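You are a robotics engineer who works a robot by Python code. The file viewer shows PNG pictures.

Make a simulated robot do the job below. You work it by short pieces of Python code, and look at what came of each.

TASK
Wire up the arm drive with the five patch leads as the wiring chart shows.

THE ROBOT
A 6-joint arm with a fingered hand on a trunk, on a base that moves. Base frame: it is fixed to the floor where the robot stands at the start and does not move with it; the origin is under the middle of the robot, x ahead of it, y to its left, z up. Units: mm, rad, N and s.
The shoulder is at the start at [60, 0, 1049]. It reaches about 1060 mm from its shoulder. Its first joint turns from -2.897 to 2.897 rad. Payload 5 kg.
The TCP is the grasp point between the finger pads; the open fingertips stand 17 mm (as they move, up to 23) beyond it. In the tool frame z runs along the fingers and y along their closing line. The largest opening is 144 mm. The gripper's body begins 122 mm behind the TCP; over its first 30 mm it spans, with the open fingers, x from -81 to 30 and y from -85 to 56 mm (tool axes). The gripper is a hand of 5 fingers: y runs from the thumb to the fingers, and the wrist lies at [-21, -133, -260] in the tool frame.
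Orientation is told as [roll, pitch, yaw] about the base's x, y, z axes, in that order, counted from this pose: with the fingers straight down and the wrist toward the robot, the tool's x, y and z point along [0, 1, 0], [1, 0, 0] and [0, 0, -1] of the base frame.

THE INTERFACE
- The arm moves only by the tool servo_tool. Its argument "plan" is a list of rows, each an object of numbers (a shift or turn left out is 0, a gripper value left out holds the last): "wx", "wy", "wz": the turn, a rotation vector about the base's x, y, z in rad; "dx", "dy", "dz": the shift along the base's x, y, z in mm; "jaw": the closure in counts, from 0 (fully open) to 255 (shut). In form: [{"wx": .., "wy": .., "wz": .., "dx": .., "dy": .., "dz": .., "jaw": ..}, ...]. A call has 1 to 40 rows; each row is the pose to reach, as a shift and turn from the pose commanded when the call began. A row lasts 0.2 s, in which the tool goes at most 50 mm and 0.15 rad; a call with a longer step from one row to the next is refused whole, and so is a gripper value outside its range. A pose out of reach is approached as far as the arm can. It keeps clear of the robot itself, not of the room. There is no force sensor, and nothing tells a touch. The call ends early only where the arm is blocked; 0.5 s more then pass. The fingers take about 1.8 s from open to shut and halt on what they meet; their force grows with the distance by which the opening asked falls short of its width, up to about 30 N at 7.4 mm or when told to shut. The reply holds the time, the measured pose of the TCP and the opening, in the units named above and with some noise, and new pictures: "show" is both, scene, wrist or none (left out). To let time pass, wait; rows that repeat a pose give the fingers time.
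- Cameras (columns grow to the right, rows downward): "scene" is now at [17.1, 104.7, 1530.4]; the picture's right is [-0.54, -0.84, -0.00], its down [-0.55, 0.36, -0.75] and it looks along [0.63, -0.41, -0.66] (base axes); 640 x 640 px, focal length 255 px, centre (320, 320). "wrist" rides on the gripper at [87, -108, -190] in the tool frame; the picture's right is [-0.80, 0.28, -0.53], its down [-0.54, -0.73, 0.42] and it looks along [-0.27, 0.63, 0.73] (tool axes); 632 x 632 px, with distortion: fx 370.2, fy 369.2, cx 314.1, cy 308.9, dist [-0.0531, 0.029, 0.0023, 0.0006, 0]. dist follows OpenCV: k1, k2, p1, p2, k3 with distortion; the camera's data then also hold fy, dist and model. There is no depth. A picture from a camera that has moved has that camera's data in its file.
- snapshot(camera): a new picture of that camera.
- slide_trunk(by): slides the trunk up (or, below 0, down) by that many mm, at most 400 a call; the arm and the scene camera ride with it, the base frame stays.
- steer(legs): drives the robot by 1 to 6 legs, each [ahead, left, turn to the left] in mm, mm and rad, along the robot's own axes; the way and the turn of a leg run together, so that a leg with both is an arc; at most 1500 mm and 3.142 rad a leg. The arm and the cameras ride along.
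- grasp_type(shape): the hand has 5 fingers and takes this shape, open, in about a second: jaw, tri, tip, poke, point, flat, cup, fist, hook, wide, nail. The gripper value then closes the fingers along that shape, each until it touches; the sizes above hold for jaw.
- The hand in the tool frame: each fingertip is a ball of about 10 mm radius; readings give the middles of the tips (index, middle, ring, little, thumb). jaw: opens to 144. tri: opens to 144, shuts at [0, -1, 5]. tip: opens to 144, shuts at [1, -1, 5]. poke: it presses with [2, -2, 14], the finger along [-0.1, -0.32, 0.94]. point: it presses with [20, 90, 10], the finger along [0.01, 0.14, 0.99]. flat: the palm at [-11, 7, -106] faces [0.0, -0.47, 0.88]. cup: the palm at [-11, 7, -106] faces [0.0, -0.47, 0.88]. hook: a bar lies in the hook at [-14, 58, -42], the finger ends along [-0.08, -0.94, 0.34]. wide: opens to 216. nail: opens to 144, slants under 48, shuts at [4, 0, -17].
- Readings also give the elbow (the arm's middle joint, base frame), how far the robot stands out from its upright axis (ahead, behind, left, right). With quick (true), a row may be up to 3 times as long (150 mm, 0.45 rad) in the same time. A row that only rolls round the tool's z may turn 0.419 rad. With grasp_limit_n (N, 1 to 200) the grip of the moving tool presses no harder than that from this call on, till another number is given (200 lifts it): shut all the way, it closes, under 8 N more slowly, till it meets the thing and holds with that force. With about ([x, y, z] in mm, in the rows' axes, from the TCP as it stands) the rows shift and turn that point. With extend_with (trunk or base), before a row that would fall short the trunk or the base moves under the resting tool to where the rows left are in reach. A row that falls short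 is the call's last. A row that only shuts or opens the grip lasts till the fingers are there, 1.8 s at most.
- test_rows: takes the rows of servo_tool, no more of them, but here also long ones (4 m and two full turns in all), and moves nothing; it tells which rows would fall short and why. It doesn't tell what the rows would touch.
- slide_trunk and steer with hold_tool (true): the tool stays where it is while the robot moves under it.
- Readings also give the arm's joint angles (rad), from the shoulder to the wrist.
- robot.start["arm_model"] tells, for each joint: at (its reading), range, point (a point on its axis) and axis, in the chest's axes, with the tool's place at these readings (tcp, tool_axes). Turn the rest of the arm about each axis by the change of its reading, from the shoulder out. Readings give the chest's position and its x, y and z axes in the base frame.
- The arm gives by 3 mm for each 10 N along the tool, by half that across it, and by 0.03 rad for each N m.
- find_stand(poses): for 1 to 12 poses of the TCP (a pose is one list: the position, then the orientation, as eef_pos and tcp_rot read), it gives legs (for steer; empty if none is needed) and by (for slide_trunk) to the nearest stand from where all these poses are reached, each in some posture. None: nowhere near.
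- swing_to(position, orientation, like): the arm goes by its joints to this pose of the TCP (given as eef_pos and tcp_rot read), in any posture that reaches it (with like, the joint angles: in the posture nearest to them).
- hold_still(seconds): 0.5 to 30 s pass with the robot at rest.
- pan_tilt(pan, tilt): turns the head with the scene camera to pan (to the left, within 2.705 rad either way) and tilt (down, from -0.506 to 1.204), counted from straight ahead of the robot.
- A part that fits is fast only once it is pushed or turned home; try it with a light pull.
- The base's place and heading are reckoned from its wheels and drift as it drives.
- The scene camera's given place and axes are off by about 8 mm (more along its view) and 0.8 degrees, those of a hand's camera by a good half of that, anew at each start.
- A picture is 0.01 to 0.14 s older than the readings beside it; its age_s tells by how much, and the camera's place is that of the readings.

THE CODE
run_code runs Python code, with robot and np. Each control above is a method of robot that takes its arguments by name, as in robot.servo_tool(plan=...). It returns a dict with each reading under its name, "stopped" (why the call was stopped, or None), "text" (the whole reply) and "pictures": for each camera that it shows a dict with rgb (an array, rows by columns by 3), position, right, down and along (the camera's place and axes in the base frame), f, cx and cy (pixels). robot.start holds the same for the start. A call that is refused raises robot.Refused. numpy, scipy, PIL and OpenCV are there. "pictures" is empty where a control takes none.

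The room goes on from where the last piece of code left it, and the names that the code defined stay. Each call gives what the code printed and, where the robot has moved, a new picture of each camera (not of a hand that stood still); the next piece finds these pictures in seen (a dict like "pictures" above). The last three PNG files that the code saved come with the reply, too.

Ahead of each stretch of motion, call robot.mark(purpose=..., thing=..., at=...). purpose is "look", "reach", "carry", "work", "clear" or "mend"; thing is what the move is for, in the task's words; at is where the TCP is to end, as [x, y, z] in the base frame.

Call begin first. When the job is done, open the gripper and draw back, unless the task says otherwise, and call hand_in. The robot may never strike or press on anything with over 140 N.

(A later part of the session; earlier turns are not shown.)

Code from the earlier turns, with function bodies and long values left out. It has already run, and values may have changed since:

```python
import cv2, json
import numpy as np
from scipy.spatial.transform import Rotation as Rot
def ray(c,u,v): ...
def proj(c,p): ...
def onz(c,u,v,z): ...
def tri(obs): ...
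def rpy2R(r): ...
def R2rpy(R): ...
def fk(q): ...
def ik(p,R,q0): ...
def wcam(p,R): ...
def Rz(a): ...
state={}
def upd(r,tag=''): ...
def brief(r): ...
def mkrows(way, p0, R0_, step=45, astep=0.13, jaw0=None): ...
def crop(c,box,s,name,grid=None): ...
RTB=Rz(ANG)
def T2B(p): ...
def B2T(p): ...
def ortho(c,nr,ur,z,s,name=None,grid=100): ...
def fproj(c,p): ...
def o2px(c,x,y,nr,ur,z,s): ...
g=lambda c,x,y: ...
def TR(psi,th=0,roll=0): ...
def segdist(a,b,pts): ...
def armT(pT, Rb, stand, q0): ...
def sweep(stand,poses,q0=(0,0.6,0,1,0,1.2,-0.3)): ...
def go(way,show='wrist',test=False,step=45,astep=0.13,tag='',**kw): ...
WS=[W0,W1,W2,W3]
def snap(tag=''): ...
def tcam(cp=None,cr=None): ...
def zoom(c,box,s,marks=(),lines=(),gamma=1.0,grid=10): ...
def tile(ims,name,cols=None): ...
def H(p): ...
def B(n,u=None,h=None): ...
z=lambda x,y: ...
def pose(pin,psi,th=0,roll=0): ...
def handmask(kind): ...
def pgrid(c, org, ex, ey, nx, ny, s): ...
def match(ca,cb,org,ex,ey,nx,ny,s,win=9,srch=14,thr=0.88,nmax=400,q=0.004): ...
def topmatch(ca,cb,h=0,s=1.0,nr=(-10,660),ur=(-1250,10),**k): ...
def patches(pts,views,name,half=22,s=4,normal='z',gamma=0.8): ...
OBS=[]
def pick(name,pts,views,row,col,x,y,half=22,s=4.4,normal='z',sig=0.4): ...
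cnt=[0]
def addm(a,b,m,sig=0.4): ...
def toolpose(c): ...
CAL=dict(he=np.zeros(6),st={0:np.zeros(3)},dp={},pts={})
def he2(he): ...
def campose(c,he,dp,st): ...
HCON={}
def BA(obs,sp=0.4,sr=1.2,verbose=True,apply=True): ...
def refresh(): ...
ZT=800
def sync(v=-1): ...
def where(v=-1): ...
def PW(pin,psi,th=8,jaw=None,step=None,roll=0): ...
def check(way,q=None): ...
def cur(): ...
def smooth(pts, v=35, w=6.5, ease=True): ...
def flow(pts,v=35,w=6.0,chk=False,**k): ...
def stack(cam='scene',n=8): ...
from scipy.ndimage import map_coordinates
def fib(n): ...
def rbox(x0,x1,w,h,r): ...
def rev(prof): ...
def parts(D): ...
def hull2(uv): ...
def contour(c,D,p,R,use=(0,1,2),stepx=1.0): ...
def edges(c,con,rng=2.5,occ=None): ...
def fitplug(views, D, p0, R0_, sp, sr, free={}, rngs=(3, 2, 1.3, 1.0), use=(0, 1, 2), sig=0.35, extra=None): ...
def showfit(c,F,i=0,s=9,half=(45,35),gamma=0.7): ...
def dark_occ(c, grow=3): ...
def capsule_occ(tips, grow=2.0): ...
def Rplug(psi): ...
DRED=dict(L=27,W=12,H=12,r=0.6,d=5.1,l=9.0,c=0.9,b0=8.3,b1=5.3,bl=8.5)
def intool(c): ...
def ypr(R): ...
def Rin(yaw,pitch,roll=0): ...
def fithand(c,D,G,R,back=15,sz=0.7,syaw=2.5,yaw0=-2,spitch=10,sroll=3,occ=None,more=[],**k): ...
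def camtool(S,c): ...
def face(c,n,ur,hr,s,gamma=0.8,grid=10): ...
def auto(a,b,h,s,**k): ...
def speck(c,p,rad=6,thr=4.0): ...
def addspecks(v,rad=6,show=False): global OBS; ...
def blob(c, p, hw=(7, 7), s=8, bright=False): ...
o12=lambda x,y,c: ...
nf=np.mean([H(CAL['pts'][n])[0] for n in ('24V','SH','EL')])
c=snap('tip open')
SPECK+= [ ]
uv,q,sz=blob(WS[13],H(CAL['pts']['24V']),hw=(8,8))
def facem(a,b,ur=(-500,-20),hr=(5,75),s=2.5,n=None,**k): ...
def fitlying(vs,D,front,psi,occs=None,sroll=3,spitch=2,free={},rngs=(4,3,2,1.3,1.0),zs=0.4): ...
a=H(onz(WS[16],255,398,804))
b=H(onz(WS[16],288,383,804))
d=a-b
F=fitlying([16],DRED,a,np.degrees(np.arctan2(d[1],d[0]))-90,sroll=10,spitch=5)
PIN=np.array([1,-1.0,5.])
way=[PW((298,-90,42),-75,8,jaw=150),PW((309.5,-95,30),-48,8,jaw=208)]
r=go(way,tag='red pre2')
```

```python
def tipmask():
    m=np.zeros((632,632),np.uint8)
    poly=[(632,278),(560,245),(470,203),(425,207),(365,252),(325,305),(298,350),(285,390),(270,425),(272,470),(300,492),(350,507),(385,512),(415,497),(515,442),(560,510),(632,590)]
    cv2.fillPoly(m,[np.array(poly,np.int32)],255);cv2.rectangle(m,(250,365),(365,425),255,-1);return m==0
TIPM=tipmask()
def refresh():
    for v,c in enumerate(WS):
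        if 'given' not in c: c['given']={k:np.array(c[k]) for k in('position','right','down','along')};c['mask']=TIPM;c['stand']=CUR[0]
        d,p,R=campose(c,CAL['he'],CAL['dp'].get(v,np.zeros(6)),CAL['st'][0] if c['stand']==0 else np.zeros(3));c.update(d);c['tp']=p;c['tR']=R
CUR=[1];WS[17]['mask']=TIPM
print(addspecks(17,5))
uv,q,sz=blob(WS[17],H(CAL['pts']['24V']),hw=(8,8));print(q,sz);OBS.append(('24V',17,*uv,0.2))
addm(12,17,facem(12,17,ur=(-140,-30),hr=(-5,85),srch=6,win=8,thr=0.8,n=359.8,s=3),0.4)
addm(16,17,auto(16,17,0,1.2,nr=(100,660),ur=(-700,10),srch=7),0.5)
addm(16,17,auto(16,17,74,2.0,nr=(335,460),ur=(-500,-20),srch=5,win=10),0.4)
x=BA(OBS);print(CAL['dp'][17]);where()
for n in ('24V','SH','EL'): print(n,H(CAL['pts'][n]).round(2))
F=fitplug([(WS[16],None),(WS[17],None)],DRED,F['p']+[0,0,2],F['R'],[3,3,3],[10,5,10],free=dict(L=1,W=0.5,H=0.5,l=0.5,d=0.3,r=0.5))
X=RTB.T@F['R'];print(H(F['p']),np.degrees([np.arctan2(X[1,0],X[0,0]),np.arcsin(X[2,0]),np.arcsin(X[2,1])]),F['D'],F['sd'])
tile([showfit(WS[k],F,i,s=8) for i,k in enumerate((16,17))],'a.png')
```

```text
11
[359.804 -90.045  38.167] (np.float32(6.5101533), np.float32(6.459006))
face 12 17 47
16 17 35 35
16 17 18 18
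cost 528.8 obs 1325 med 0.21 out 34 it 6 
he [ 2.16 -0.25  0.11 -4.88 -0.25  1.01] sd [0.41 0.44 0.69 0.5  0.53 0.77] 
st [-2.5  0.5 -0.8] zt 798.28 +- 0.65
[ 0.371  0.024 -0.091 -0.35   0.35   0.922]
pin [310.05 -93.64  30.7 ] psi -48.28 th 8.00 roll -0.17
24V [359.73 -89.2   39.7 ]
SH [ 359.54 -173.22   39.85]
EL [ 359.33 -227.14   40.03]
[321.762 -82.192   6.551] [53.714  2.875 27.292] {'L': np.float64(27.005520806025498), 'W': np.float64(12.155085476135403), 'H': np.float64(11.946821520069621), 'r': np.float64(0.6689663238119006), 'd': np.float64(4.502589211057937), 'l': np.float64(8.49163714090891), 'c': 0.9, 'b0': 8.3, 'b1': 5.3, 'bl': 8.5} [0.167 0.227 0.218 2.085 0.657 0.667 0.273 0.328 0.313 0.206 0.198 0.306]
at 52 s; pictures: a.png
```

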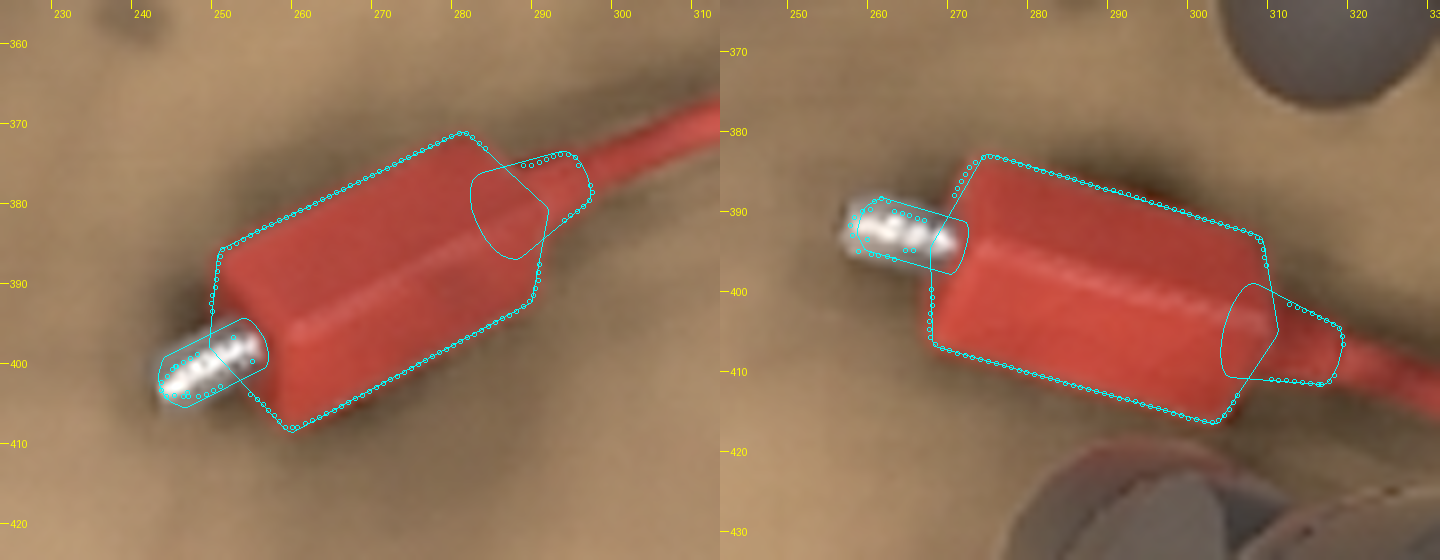

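```python
sync();state['jaw']=None
r=go([PW((311.8,-95.3,16),-47,8,step=10,jaw=208),PW((311.8,-95.3,9.8),-47,8,step=4,jaw=208)],tag='red down2');print(r['fingertips']);where()
zoom(WS[-1],(250,320,380,450),8,gamma=0.7).save('a.png')
```

```text
t 53.6 T [311.8 -96.4  17.5] err [0.7 0.7 2.9] [-1. -0.  1.] w 26.5 q [-0.869, 0.731, 0.0, 1.92, -1.304, 0.899, 2.398]
W 18
[[0.8, 23.5, 6.2], [-11.7, -5.6, -67.1], [-35.0, -9.4, -77.7], [-51.2, -10.4, -87.9], [0.2, -24.6, 3.6]]
pin [311.46 -95.14  13.  ] psi -46.99 th 8.18 roll 0.07
at 54 s; pictures: scene, wrist, a.png
```

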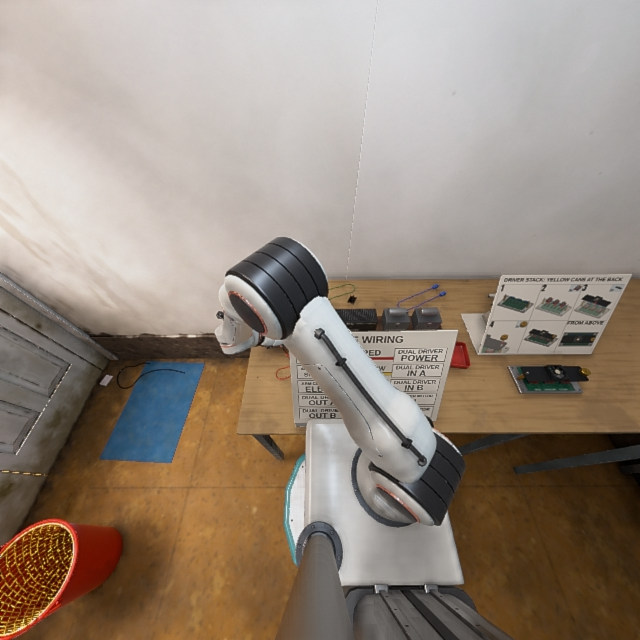

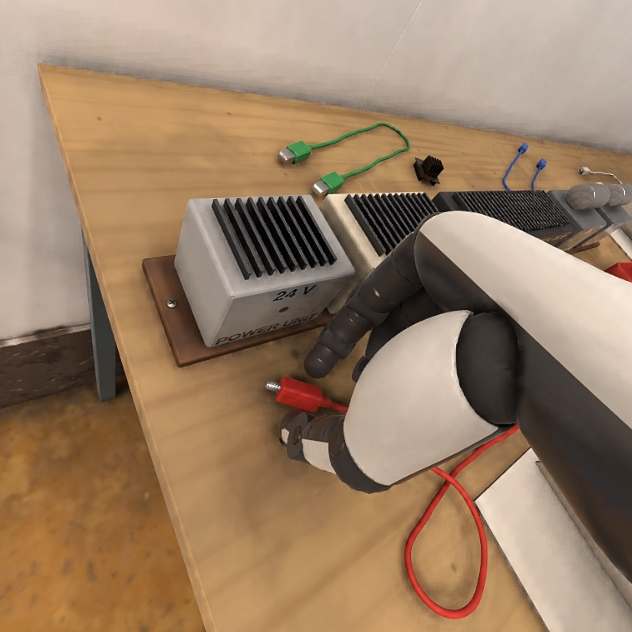

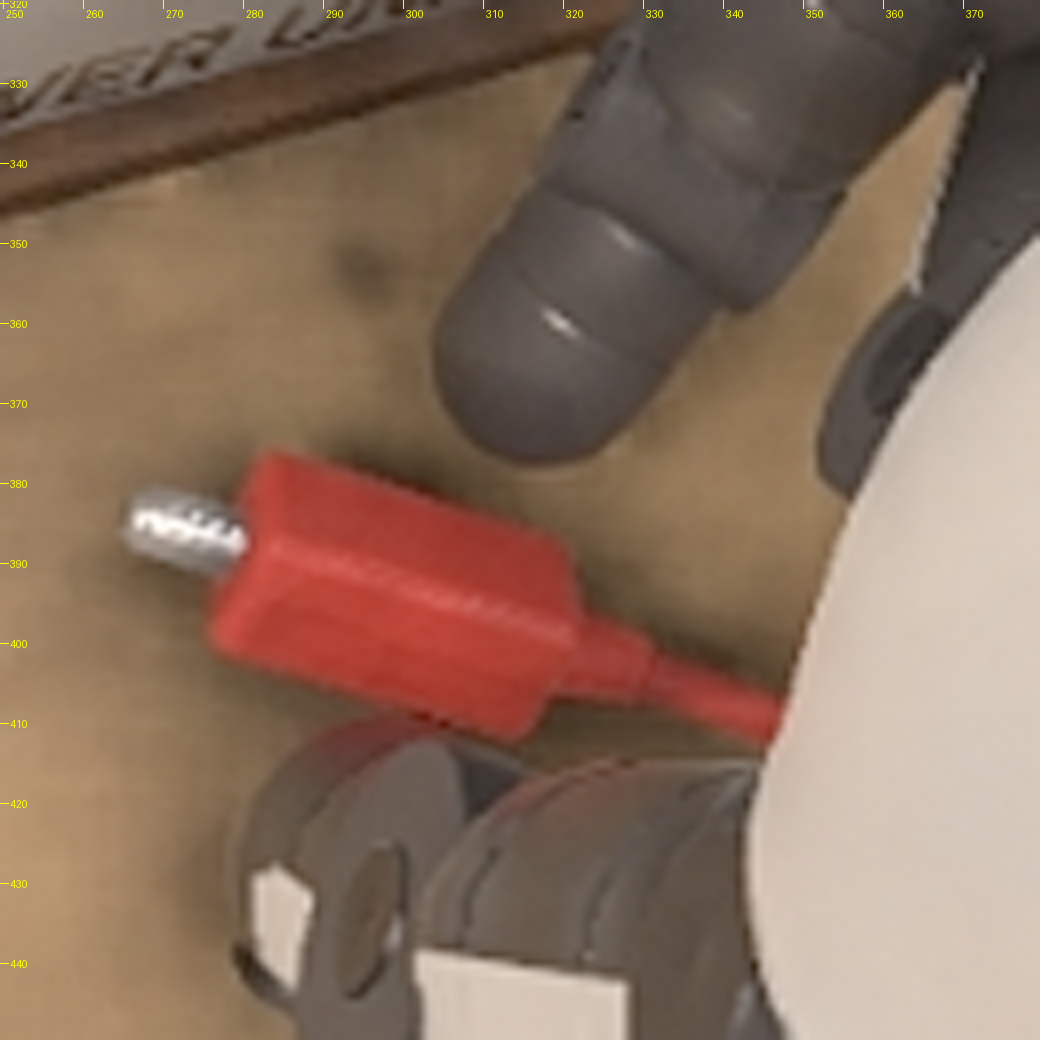

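```python
state['jaw']=None
r=go([PW((311.8,-95.3,11.3),-47,8,jaw=208),PW((311.8,-95.3,11.3),-47,8,jaw=255)],tag='red shut2',grasp_limit_n=25);print(r['fingertips']);where()
zoom(WS[-1],(250,320,380,450),8,gamma=0.7).save('a.png')
```

```text
t 54.5 T [311.2 -96.1  18. ] err [0.2 1.1 1.9] [1. 1. 1.] w 9.7 q [-0.869, 0.728, 0.0, 1.922, -1.3, 0.897, 2.396]
W 19
[[1.3, 14.3, 6.1], [-11.7, -5.6, -67.1], [-35.0, -9.4, -77.7], [-51.2, -10.4, -87.9], [0.2, -21.0, 5.1]]
pin [310.8  -93.39  12.9 ] psi -46.99 th 8.11 roll -0.19
at 55 s; pictures: scene, wrist, a.png
```

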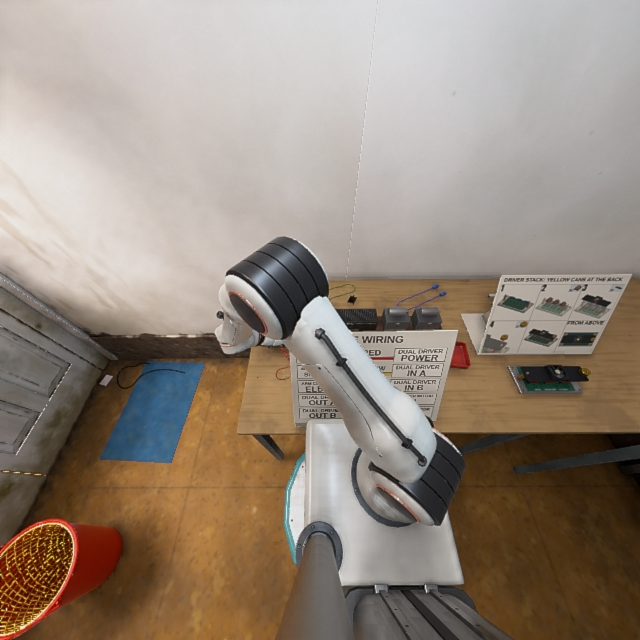

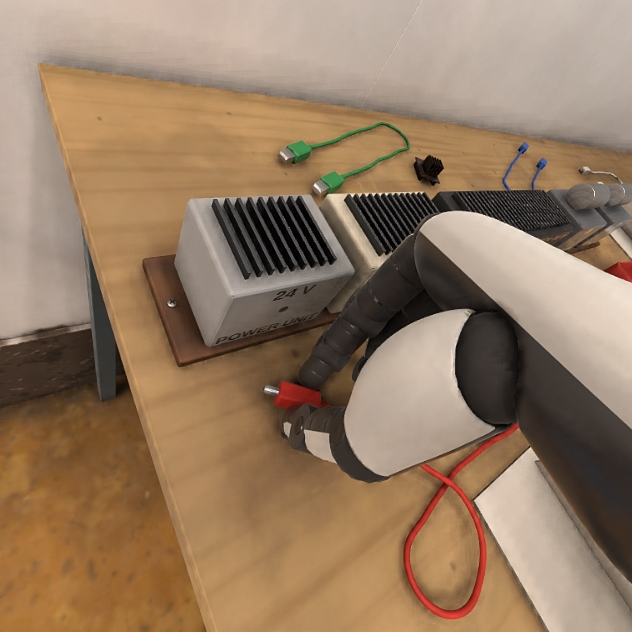

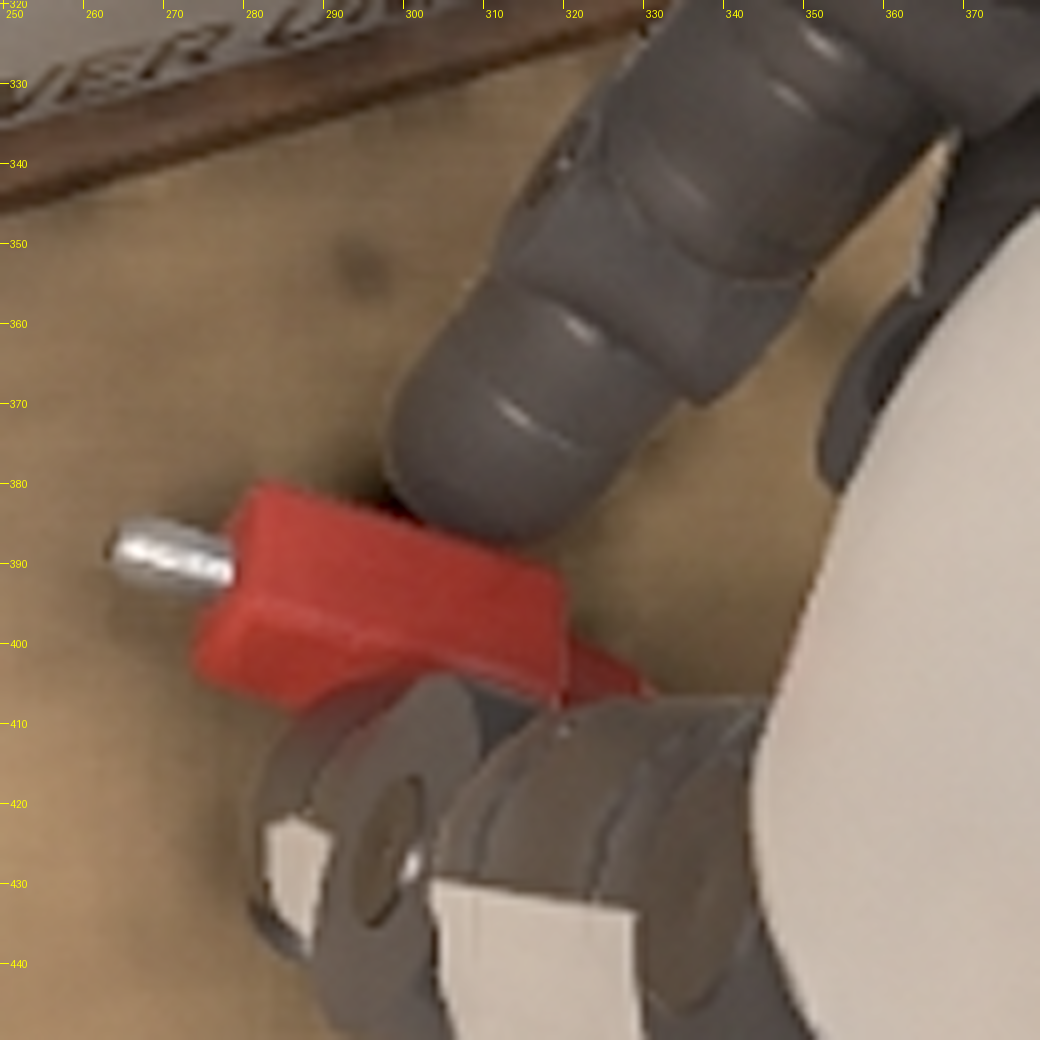

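```python
c0=seen['wrist']
robot.mark(purpose='carry',thing='red plug to POWER UNIT 24 V',at=[float(v) for v in pose((333,-89,46),-90,8)[0]])
r=go([PW((311.8,-95.3,15),-47,8,jaw=255,step=4),PW((311.8,-95.3,28),-47,8,jaw=255,step=7)],tag='red lift2');print(r['fingertips']);where()
tile([zoom(c,(250,340,350,450),7,gamma=0.7) for c in (c0,WS[-1])],'a.png')
```

```text
t 55.6 T [310.  -97.2  32.5] err [-1.2  0.2 -0.3] [-4.  1.  1.] w 5.4 q [-0.871, 0.693, 0.0, 1.934, -1.288, 0.916, 2.363]
W 20
[[2.2, 10.2, 7.2], [-12.0, -4.7, -79.1], [-34.1, -8.5, -88.7], [-51.8, -9.1, -96.2], [0.1, -17.6, 3.3]]
pin [311.44 -95.85  28.33] psi -46.96 th 8.02 roll 0.27
at 56 s; pictures: scene, wrist, a.png
```

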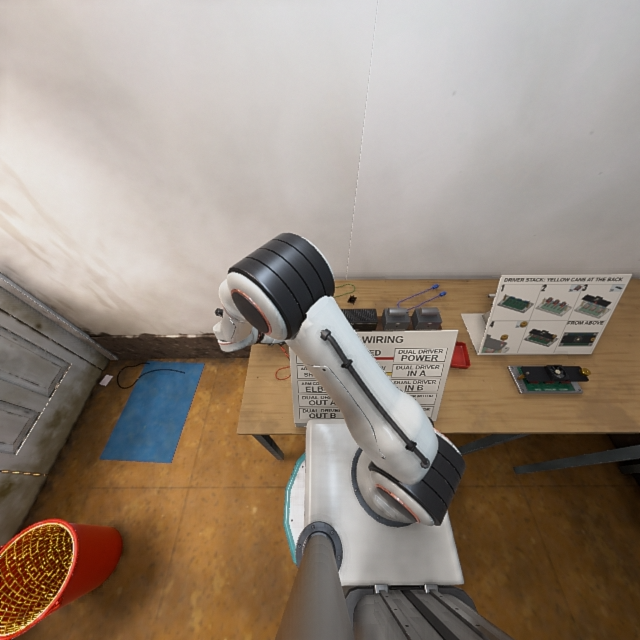

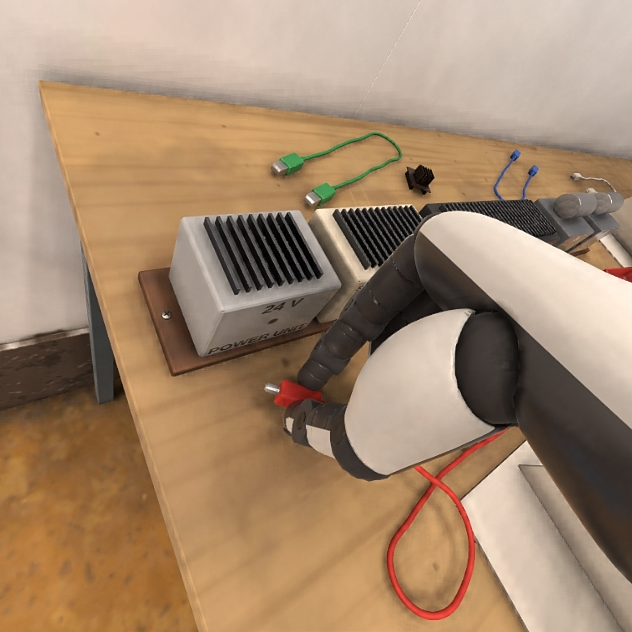

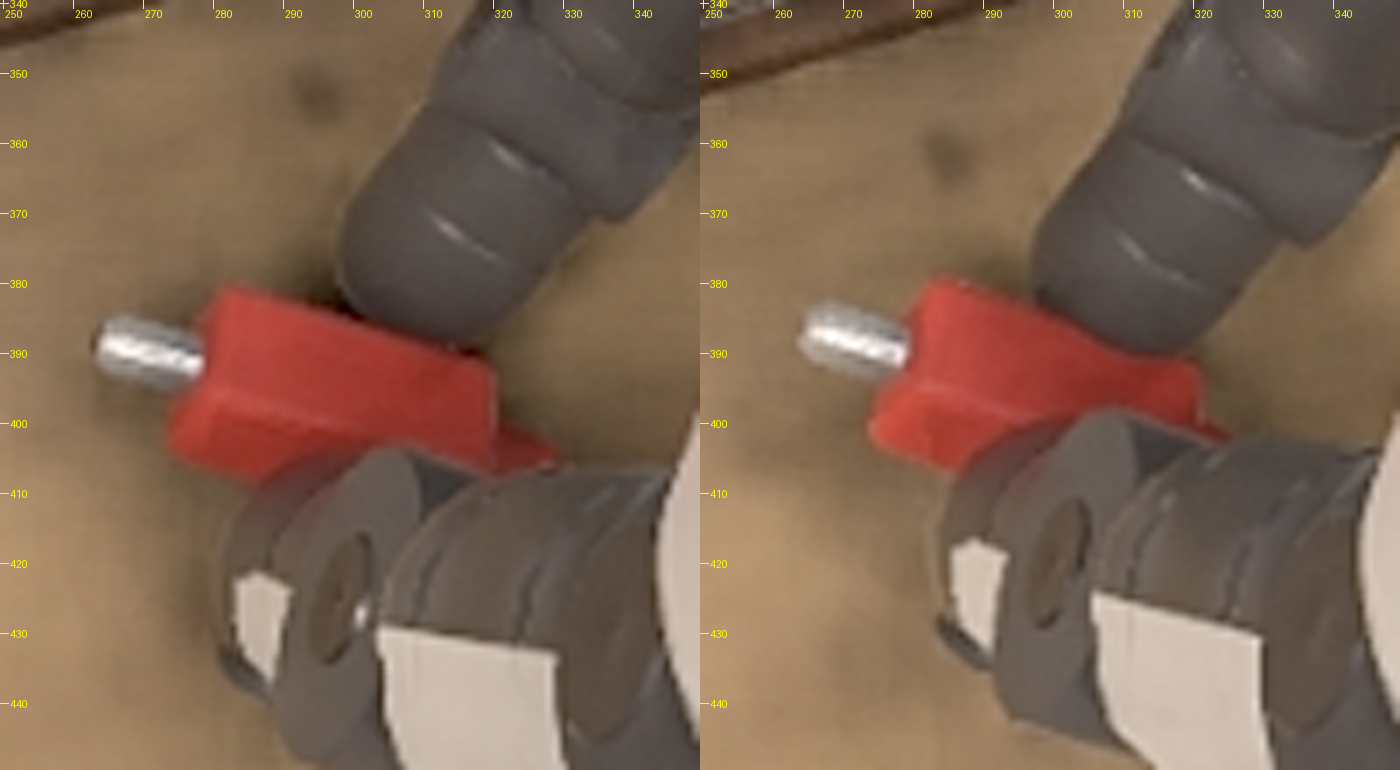

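```python
def tip_occ(ic=(311.5,376),tc=(303,419),grow=2.0):
    m=np.zeros((632*4,632*4),np.uint8);I=lambda p:tuple(int(round(4*v+1.5)) for v in p);a=np.array(ic,float);b=np.array(tc,float)
    cv2.line(m,I(a),I(a+[28,-38]),1,int(8*(14.5+grow)));cv2.line(m,I(b),I(b+[-2,25]),1,int(8*(20+grow)))
    cv2.fillPoly(m,[np.array([I(p) for p in[b+[2,-22-grow],b+[22,-17-grow],b+[40,-17-grow],(350,380),(420,300),(420,520),b+[0,60]]])],1)
    return m[2::4,2::4]>0
def edges(c,con,rng=2.5,occ=None):
    img=c['rgb'].astype(np.float32);ts=np.arange(-rng-2.2,rng+2.21,0.2);out=[]
    for k,ia,ib,t,q,n in con:
        if not(3<=q[0]<628 and 3<=q[1]<628) and img.shape[0]==632: continue
        if occ is not None and occ[int(round(q[1])),int(round(q[0]))]: continue
        tv=np.array([-n[1],n[0]]);pr=0
        for o in(-0.7,0,0.7):
            xy=q+o*tv+ts[:,None]*n;pr=pr+np.stack([map_coordinates(img[...,j],[xy[:,1],xy[:,0]],order=1) for j in range(3)],1)/3
        if k==1 and PINLUM[0]<1:
            m=pr.mean(1,keepdims=True);pr=(pr-m)*1.5+np.minimum(m,150)*PINLUM[0]
        w=5;g=np.linalg.norm(pr[2*w:]-pr[:-2*w],axis=1);tt=ts[w:-w];sc=g*np.exp(-0.5*(tt/(rng*0.9))**2)*(np.abs(tt)<=rng);i=sc.argmax()+w
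        a,b=max(i-8,0),min(i+8,len(ts)-1);dv=pr[b]-pr[a];ct=np.linalg.norm(dv)
        if ct<14: continue
        fr=np.clip((pr[a:b+1]-pr[a])@dv/ct**2,0,1);e=ts[b]-np.trapezoid(fr,ts[a:b+1])
        out.append((k,ia,ib,t,q+e*n,n,min(1,ct/45)*(0.7 if k==1 else 1)))
    return out
PINLUM=[0.25]
F=fitplug([(WS[16],None),(WS[17],None)],DRED,F['p'],F['R'],[3,3,3],[10,5,10],free=dict(L=1,W=0.5,H=0.5,l=0.5,d=0.5,r=0.5,c=0.3,b0=1,b1=1,bl=1))
print({k:round(float(v),2) for k,v in F['D'].items()},H(F['p']));DRED=dict(F['D']);DRED.update(W=12.05,H=12.05)
for v in (18,19,20):
    print(addspecks(v,4));uv,q,sz=blob(WS[v],H(CAL['pts']['24V']),hw=(8,8));OBS.append(('24V',v,*uv,0.2))
    addm(17,v,auto(17,v,0,1.2,nr=(100,660),ur=(-700,10),srch=5,nmax=60),0.5);addm(17,v,auto(17,v,74,2.0,nr=(335,460),ur=(-500,-20),srch=5,win=10,nmax=30),0.4)
x=BA(OBS);where(18);where(19);where(20);print(H(CAL['pts']['24V']))
c=WS[19];RT=c['tR'].T@F['R'];G=c['tR'].T@(B(311.8,-95.3,5.3)-c['tp']);print(G,ypr(RT))
OC_T=tip_occ()
F19=fithand(WS[19],DRED,G,RT,sz=0.5,syaw=20,yaw0=-8,spitch=2,sroll=20,occ=tip_occ((311.5,373),(301,423)))
F20=fithand(WS[20],DRED,F19['G'],F19['R'],sz=1.0,syaw=20,yaw0=-8,spitch=5,sroll=20,occ=OC_T)
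tile([showfit(intool(WS[k]),F_,0,s=8) for k,F_ in ((19,F19),(20,F20))],'a.png')
```

```text
{'L': 27.3, 'W': 12.15, 'H': 12.08, 'r': 0.8, 'd': 3.98, 'l': 8.75, 'c': 1.02, 'b0': 7.81, 'b1': 4.77, 'bl': 8.97} [321.891 -81.968   6.723]
9
17 18 16 16
17 18 28 28
3
17 19 16 16
17 19 22 22
5
17 20 27 27
17 20 30 30
cost 559.6 obs 1623 med 0.18 out 34 it 6 
he [ 1.91 -0.34  0.11 -4.72 -0.18  0.68] sd [0.36 0.37 0.69 0.46 0.5  0.71] 
st [-2.3  0.8 -0.8] zt 798.28 +- 0.65
pin [311.65 -94.68  12.61] psi -46.97 th 8.16 roll 0.05
pin [311.02 -94.16  13.39] psi -47.01 th 8.14 roll -0.13
pin [310.99 -96.11  27.96] psi -46.98 th 8.01 roll 0.18
[359.51 -88.98  39.78]
[-0.354  0.385 12.971] [-10.661   5.062  27.745]
G [ 1.08 -2.88 12.97] tip [24.28 -6.77 16.23] ypr [-9.4  8.  28.3] sd [0.21 0.57 0.45 2.88 1.02 1.36] cost 18/89
G [ 1.04 -3.21 12.6 ] tip [23.93 -4.38 18.85] ypr [-2.8 15.3 28.8] sd [0.29 0.99 0.76 3.41 1.69 2.17] cost 13/77
at 56 s; pictures: a.png
```

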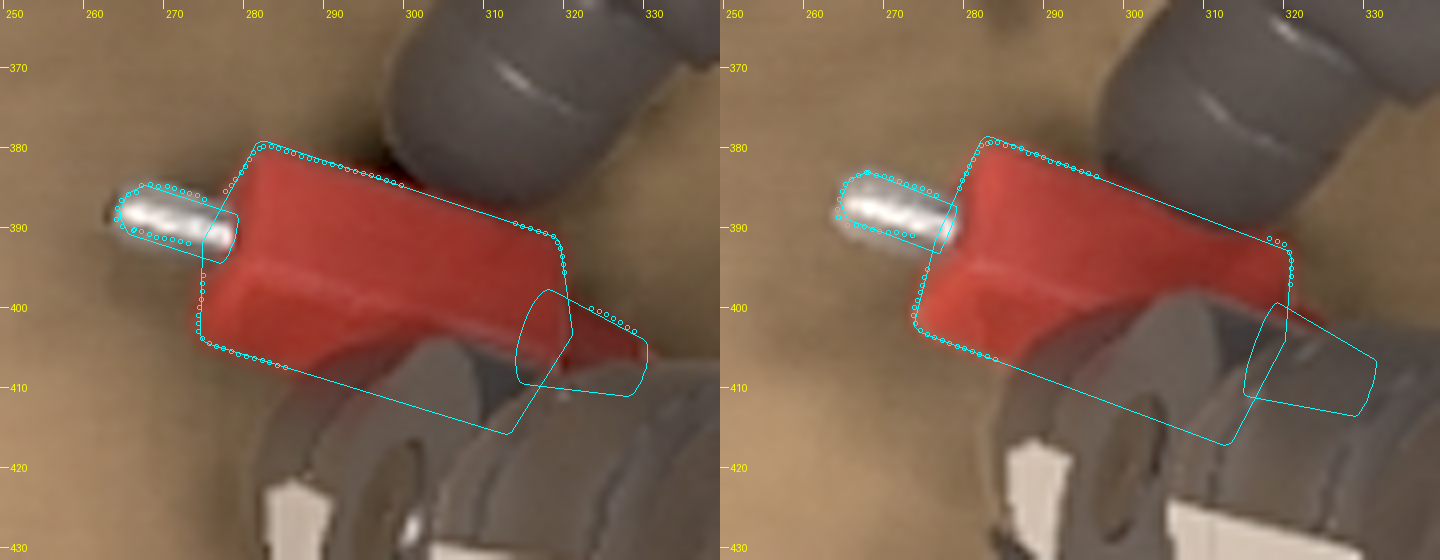

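```python
DRED=dict(L=27.2,W=12.05,H=12.05,r=0.8,d=5.2,l=9.0,c=1.0,b0=7.9,b1=4.9,bl=9)
def Rin(yaw,pitch,roll=0): return Rot.from_euler('ZYX',np.radians([yaw,-pitch,roll])).as_matrix()@np.diag([1,-1,-1])
print(ypr(Rin(-5,10,8)))
F19=fithand(WS[19],DRED,G,Rin(-9,8,8),sz=0.5,syaw=20,yaw0=-8,spitch=2,sroll=4,occ=tip_occ((311.5,373),(301,423)),use=(0,2))
F20=fithand(WS[20],DRED,F19['G'],F19['R'],sz=1.0,syaw=20,yaw0=-8,spitch=5,sroll=4,occ=OC_T,use=(0,2))
def aim(F,tip,th=None,dyaw=0,roll=0):
    # tool pose that puts the plug's tip at `tip` (table coords) with the plug along +n
    y,pt,_=ypr(F['R']);th=pt if th is None else th;R=TR(-90,th,roll);d=RTB.T@R@F['R'][:,0]
    psi=-90-np.degrees(np.arctan2(d[1],d[0]))+dyaw+FANG;R=TR(psi,th,roll);return B(tip)-R@F['tip'],R,psi,th
FANG=0.0
def plugnow(F,v=-1):
    c=WS[v];t=H(c['tp']+c['tR']@F['tip']);X=RTB.T@c['tR']@F['R']
    print('tip',t.round(2),'heading left %.1f pitch up %.1f roll %.1f'%tuple(np.degrees([np.arctan2(X[1,0],X[0,0]),np.arcsin(X[2,0]),np.arcsin(X[2,1])])));return t
sync();p,R,psi,th=aim(F20,(347,-89,39.8));print(psi,th)
pm=H(p+R@PIN)
r=flow([(313,-93,40,-65,10),(*pm,psi,th)],v=20,w=6,tag='red pre3');print(r['fingertips']);where()
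F21=fithand(WS[-1],DRED,F20['G'],F20['R'],sz=1.0,syaw=20,yaw0=-3,spitch=10,sroll=4,occ=OC_T,use=(0,2));plugnow(F21)
tile([showfit(intool(WS[k]),F_,0,s=8) for k,F_ in ((20,F20),(21,F21))],'a.png')
```

```text
[-4.924 10.037  7.103]
G [ 1.15 -2.87 13.04] tip [24.54 -7.32 16.05] ypr [-10.7   7.3   9.8] sd [0.18 0.39 0.63 1.97 1.42 1.03] cost 7/64
G [ 0.98 -2.9  12.92] tip [24.52 -6.16 16.31] ypr [-7.8  8.2  8.2] sd [0.31 0.7  1.03 2.03 2.01 1.57] cost 2/46
-97.79764368781053 8.201777120596217
t 58.5 T [320.6 -91.7  52.8] err [ 0.7 -0.3  0.3] [-0. -1.  5.] w 5.9 q [-0.834, 0.909, 0.0, 1.428, -0.934, 1.583, 2.354]
W 21
[[2.2, 10.2, 7.2], [-13.0, -2.6, -84.5], [-35.4, -4.7, -93.8], [-51.2, -8.3, -101.1], [0.7, -17.8, 4.1]]
pin [322.61 -91.47  46.37] psi -97.69 th 8.21 roll 0.01
G [ 2.06 -2.55 12.6 ] tip [25.87 -4.21 15.08] ypr [-4.   5.9  6.8] sd [0.27 0.76 1.13 2.08 2.39 1.73] cost 5/50
tip [348.87 -91.77  39.95] heading left -3.7 pitch up 2.3 roll 6.7
at 59 s; pictures: scene, wrist, a.png
```

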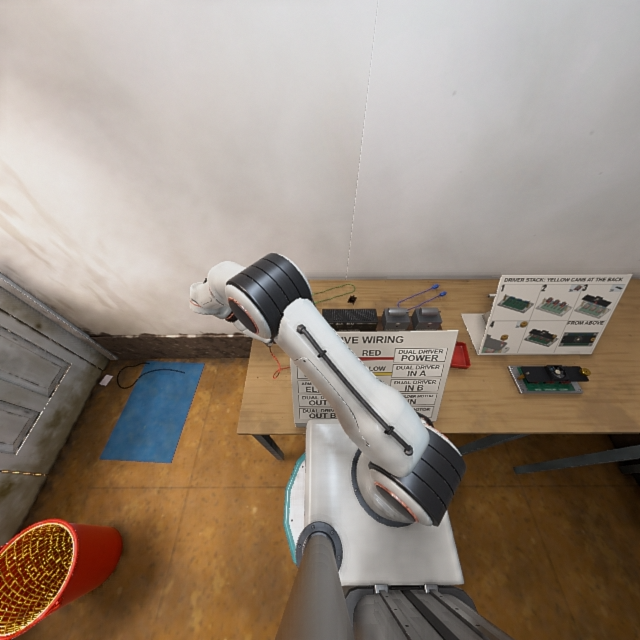

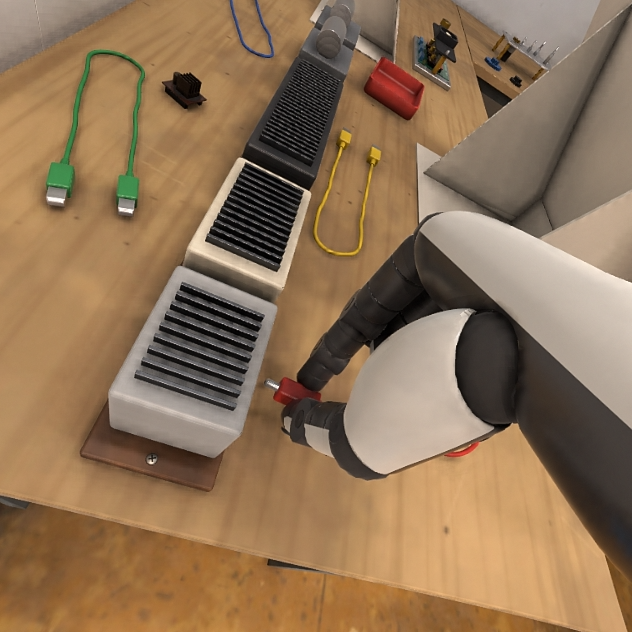

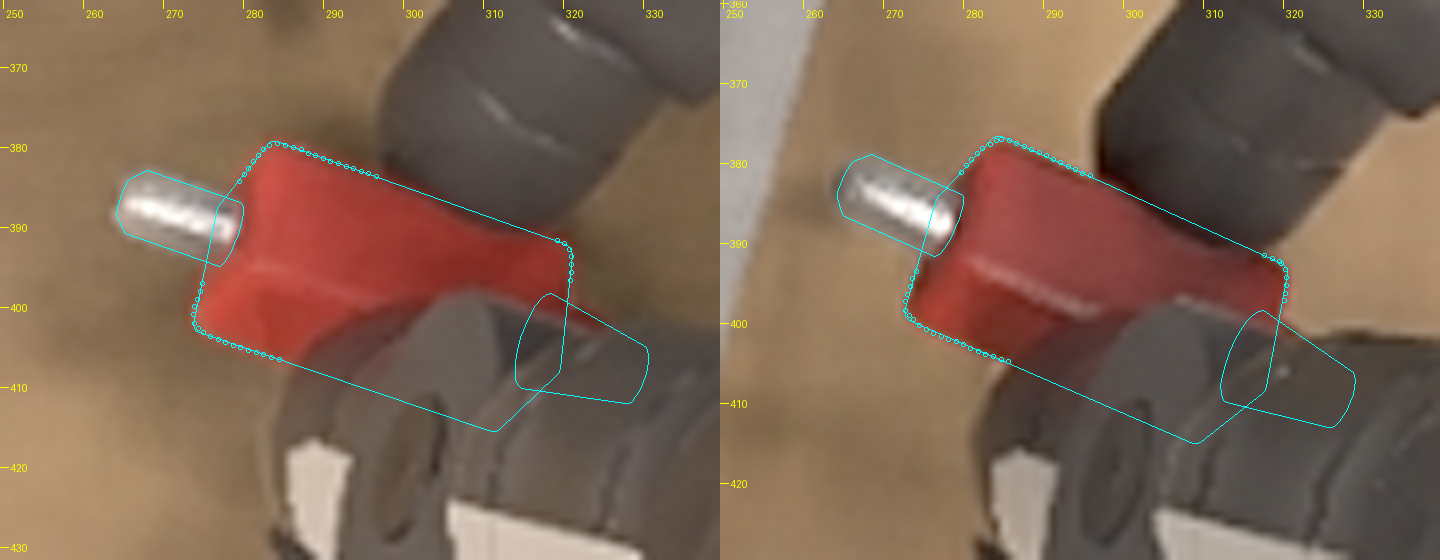

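```python
import time
def nearest(v,k=2,pool=None):
    c=WS[v];L=[]
    for i,d in enumerate(WS):
        if i==v or i not in CAL['dp'] or d['stand']==0: continue
        L.append((np.linalg.norm(d['position']-c['position'])+150*np.linalg.norm(Rot.from_matrix(d['tR']@c['tR'].T).as_rotvec()),i))
    return [i for _,i in sorted(L)[:k]]
def locate(v=-1,refs=None,ba=True,rad=4):
    refresh();v=v%len(WS);n=addspecks(v,rad);refs=nearest(v) if refs is None else refs;u=H(WS[v]['tp'])[1];tot=0
    for a in refs:
        for h,s,kw in [(0,1.2,dict(nr=(150,660),ur=(u-450,min(u+200,20)),srch=5,nmax=50)),(74,2.0,dict(nr=(335,460),ur=(u-230,min(u+200,-20)),srch=5,win=10,nmax=40))]:
            m=[x for x in topmatch(WS[a],WS[v],h=h,s=s,**kw) if tri([(WS[a],*x[0]),(WS[v],*x[1])])[1][0]<1.5]
            for ua,ub,sc in m:
                cnt[0]+=1;nm='a%d'%cnt[0];OBS.append((nm,a,*ua,0.45));OBS.append((nm,v,*ub,0.45));CAL['pts'][nm]=onz(WS[a],*ua,ZT+h);HCON[nm]=(h+2,6)
            tot+=len(m)
    print('locate',v,'specks',n,'refs',refs,'matches',tot)
    if ba: t=time.time();BA(OBS,verbose=False);print('dp',CAL['dp'].get(v),'%.0fs'%(time.time()-t));where(v)
locate(21,refs=[14,16,13])
print(H(CAL['pts']['24V']))
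for use in ((0,2),(0,1,2)):
    F21=fithand(WS[21],DRED,F19['G'],F21['R'],sz=0.6,syaw=20,yaw0=-3,spitch=10,sroll=4,occ=OC_T,use=use);plugnow(F21)
F21=fithand(WS[21],DRED,F19['G'],Rin(-3,8,7),sz=0.6,syaw=20,yaw0=-3,spitch=1.5,sroll=4,occ=OC_T,use=(0,2));plugnow(F21)
patches([(359.5,-89,70),(400,-130,70),(370,-60,75)],[13,14,16,20,21],'a.png',s=6,half=25)
```

```text
locate 21 specks 13 refs [14, 16, 13] matches 99
dp [ 0.186  0.197  1.004 -0.483 -1.676  1.909] 12s
pin [322.76 -91.24  47.38] psi -97.58 th 8.31 roll 0.01
[359.48  -88.897  39.8  ]
G [ 1.99 -2.46 12.85] tip [25.8  -4.15 15.29] ypr [-4.   5.9  6.7] sd [0.2  0.59 0.9  1.99 2.36 1.7 ] cost 6/49
tip [348.98 -91.55  40.78] heading left -3.5 pitch up 2.4 roll 6.5
G [ 2.01 -2.46 12.83] tip [25.79 -4.04 15.67] ypr [-3.8  6.8  6.6] sd [0.21 0.56 0.87 1.94 2.23 1.54] cost 6/75
tip [349.01 -91.67  40.4 ] heading left -3.8 pitch up 1.5 roll 6.5
G [ 1.94 -2.44 12.9 ] tip [25.69 -3.76 16.06] ypr [-3.2  7.6  6.8] sd [0.17 0.43 0.65 2.   1.31 1.09] cost 5/51
tip [348.93 -91.93  40.01] heading left -4.4 pitch up 0.7 roll 6.7
at 59 s; pictures: a.png
```

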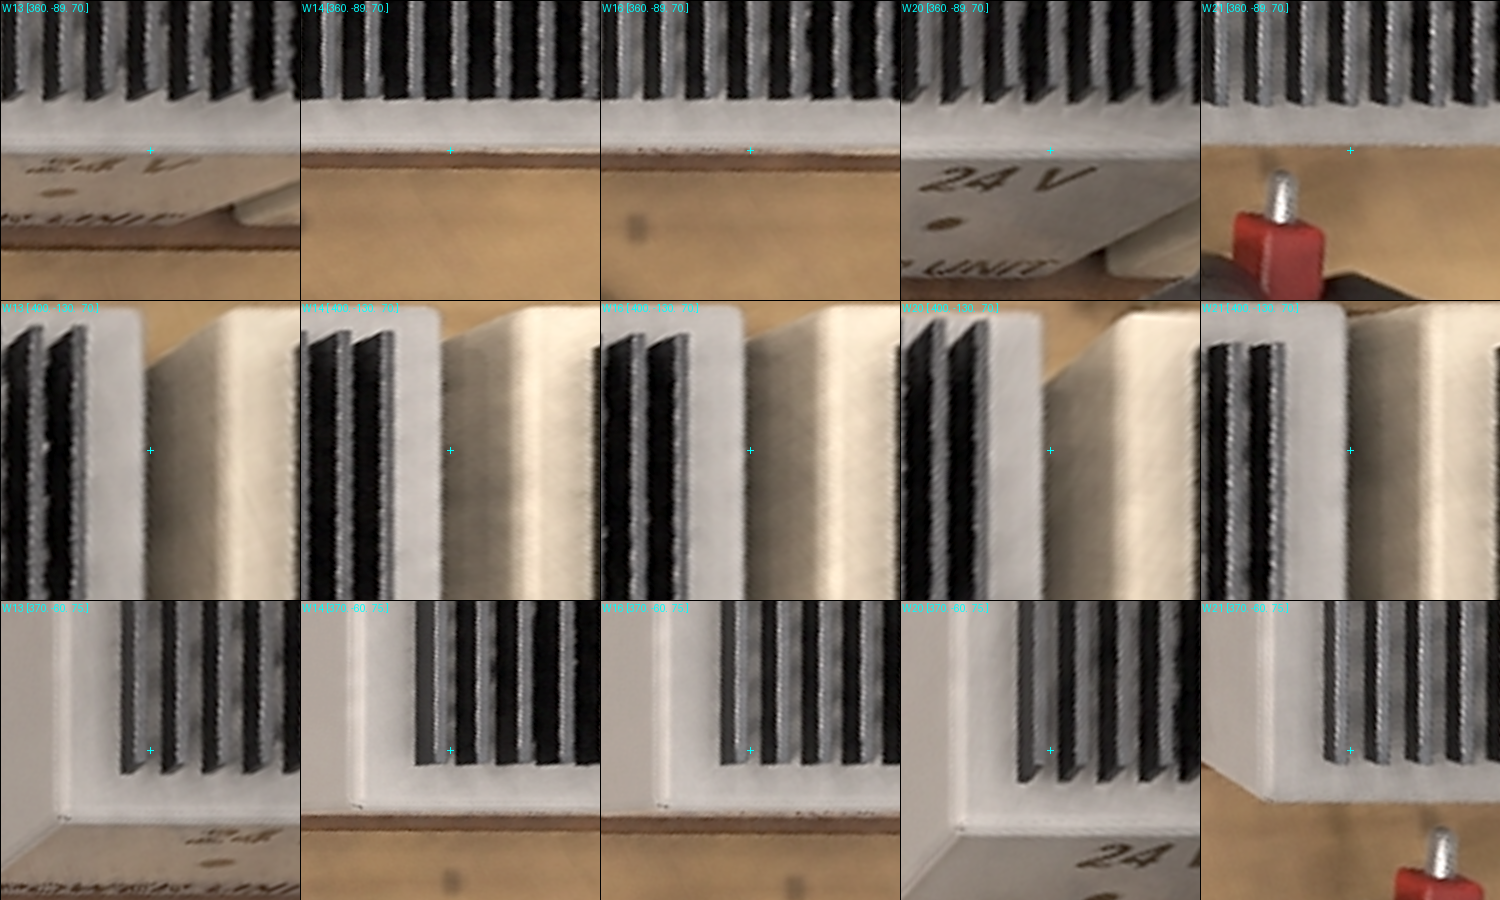

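```python
F21=fithand(WS[21],DRED,F19['G'],Rin(-3,8,7),sz=0.6,syaw=20,yaw0=-3,spitch=3,sroll=4,occ=OC_T,use=(0,1,2));plugnow(F21)
sync();SK=H(CAL['pts']['24V'])
robot.mark(purpose='work',thing='push red plug into POWER UNIT 24 V',at=[float(v) for v in aim(F21,SK+[9,0,0],th=8)[0]])
def AW(F,tip,step,th=8,jaw=None,**k):
    p,R,_,_=aim(F,tip,th=th,**k);return (p,R,jaw,step)
r=go([AW(F21,SK+[-5,0,0],3),AW(F21,SK+[3,0,0],2)],tag='red in1');print(r['fingertips'])
locate(refs=[21,14])
F22=fithand(WS[-1],DRED,F21['G'],F21['R'],sz=0.6,syaw=20,yaw0=-3,spitch=5,sroll=4,occ=OC_T,use=(0,2));plugnow(F22)
tile([showfit(intool(WS[k]),F_,0,s=8) for k,F_ in ((21,F21),(22,F22))],'a.png')
```

```text
G [ 1.99 -2.46 12.85] tip [25.74 -3.9  15.96] ypr [-3.4  7.4  6.5] sd [0.17 0.49 0.77 1.92 1.85 1.3 ] cost 6/77
tip [348.98 -91.8   40.11] heading left -4.1 pitch up 0.9 roll 6.4
t 60.2 T [332.1 -90.1  53.5] err [-2.3  1.4  1.5] [-2.  8. -7.] w 5.6 q [-0.826, 0.918, 0.0, 1.41, -0.96, 1.571, 2.295]
W 22
[[1.7, 8.9, 5.8], [-11.2, -2.3, -83.9], [-36.6, -6.6, -92.6], [-51.2, -8.3, -101.1], [2.2, -15.8, 4.6]]
locate 22 specks 11 refs [21, 14] matches 84
dp [ 0.113 -0.441  0.294 -0.943 -1.649 -0.917] 3s
pin [335.43 -90.15  48.13] psi -93.82 th 7.54 roll 0.19
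G [ 1.59 -3.38 12.7 ] tip [25.31 -3.91 16.28] ypr [-1.3  8.6  8.5] sd [0.19 0.6  0.93 2.38 2.63 1.9 ] cost 6/49
tip [361.15 -88.97  40.13] heading left -2.5 pitch up -1.0 roll 8.4
at 60 s; pictures: scene, wrist, a.png
```

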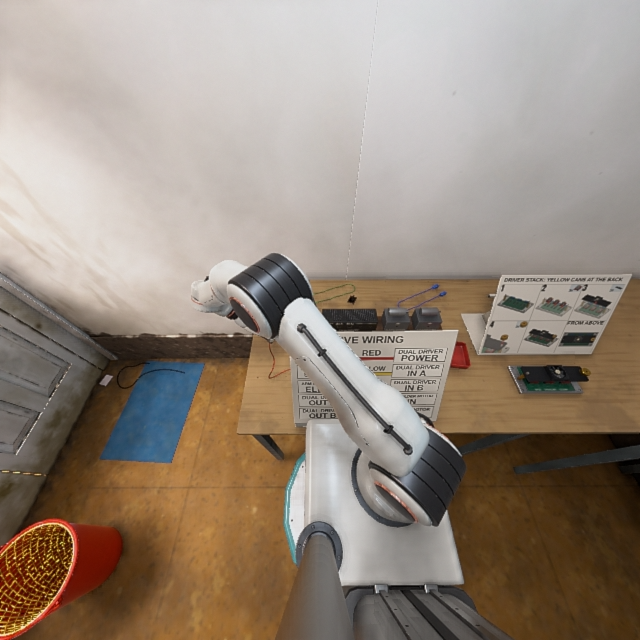

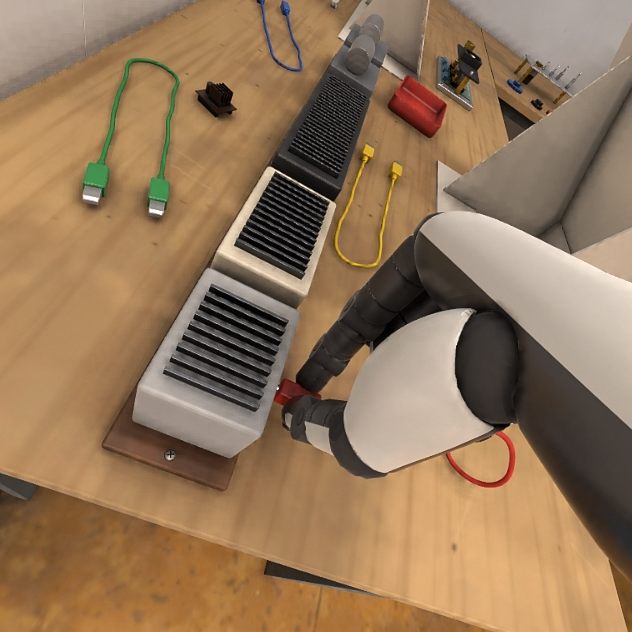

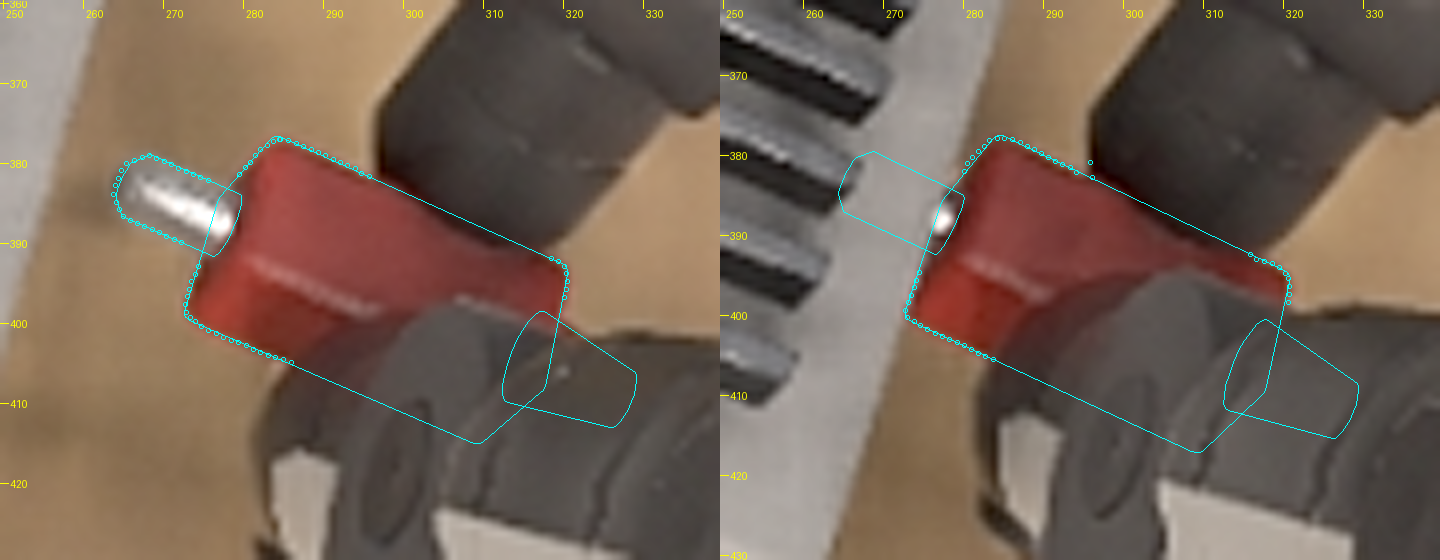

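```python
def look(F,D,G=None,yaw0=-2,occ=None,use=(0,2),sz=0.6,spitch=5,refs=None,**k):
    locate(refs=refs);Fn=fithand(WS[-1],D,F['G'] if G is None else G,F['R'],sz=sz,syaw=20,yaw0=yaw0,spitch=spitch,sroll=4,occ=OC_T if occ is None else occ,use=use,**k);plugnow(Fn);return Fn
r=go([AW(F21,SK+[6,0,-0.3],1.5,dyaw=1.0)],tag='red in2');print(r['fingertips'])
F23=look(F22,DRED,refs=[22,21],occ=tip_occ((311,376.5),(303,416)))
tile([showfit(intool(WS[k]),F_,0,s=8) for k,F_ in ((22,F22),(23,F23))],'a.png')
```

```text
t 61.1 T [334.9 -92.2  51.1] err [-2.8 -0.  -0.6] [  1.   9. -15.] w 5.7 q [-0.822, 0.915, 0.0, 1.419, -0.96, 1.557, 2.295]
W 23
[[3.9, 9.7, 5.8], [-11.2, -2.3, -83.9], [-36.6, -6.6, -92.6], [-51.2, -8.3, -101.1], [0.7, -13.8, 2.5]]
locate 23 specks 13 refs [22, 21] matches 128
dp [-0.118 -0.419 -0.133  1.782  0.723  1.501] 4s
pin [336.44 -91.7   47.64] psi -93.25 th 7.66 roll 0.09
G [ 1.05 -2.58 12.89] tip [24.71 -4.85 16.24] ypr [-5.4  8.1 10.5] sd [0.2  0.65 0.96 2.61 2.75 2.02] cost 12/42
tip [361.61 -89.29  39.65] heading left 2.2 pitch up -0.4 roll 10.5
at 61 s; pictures: scene, wrist, a.png
```

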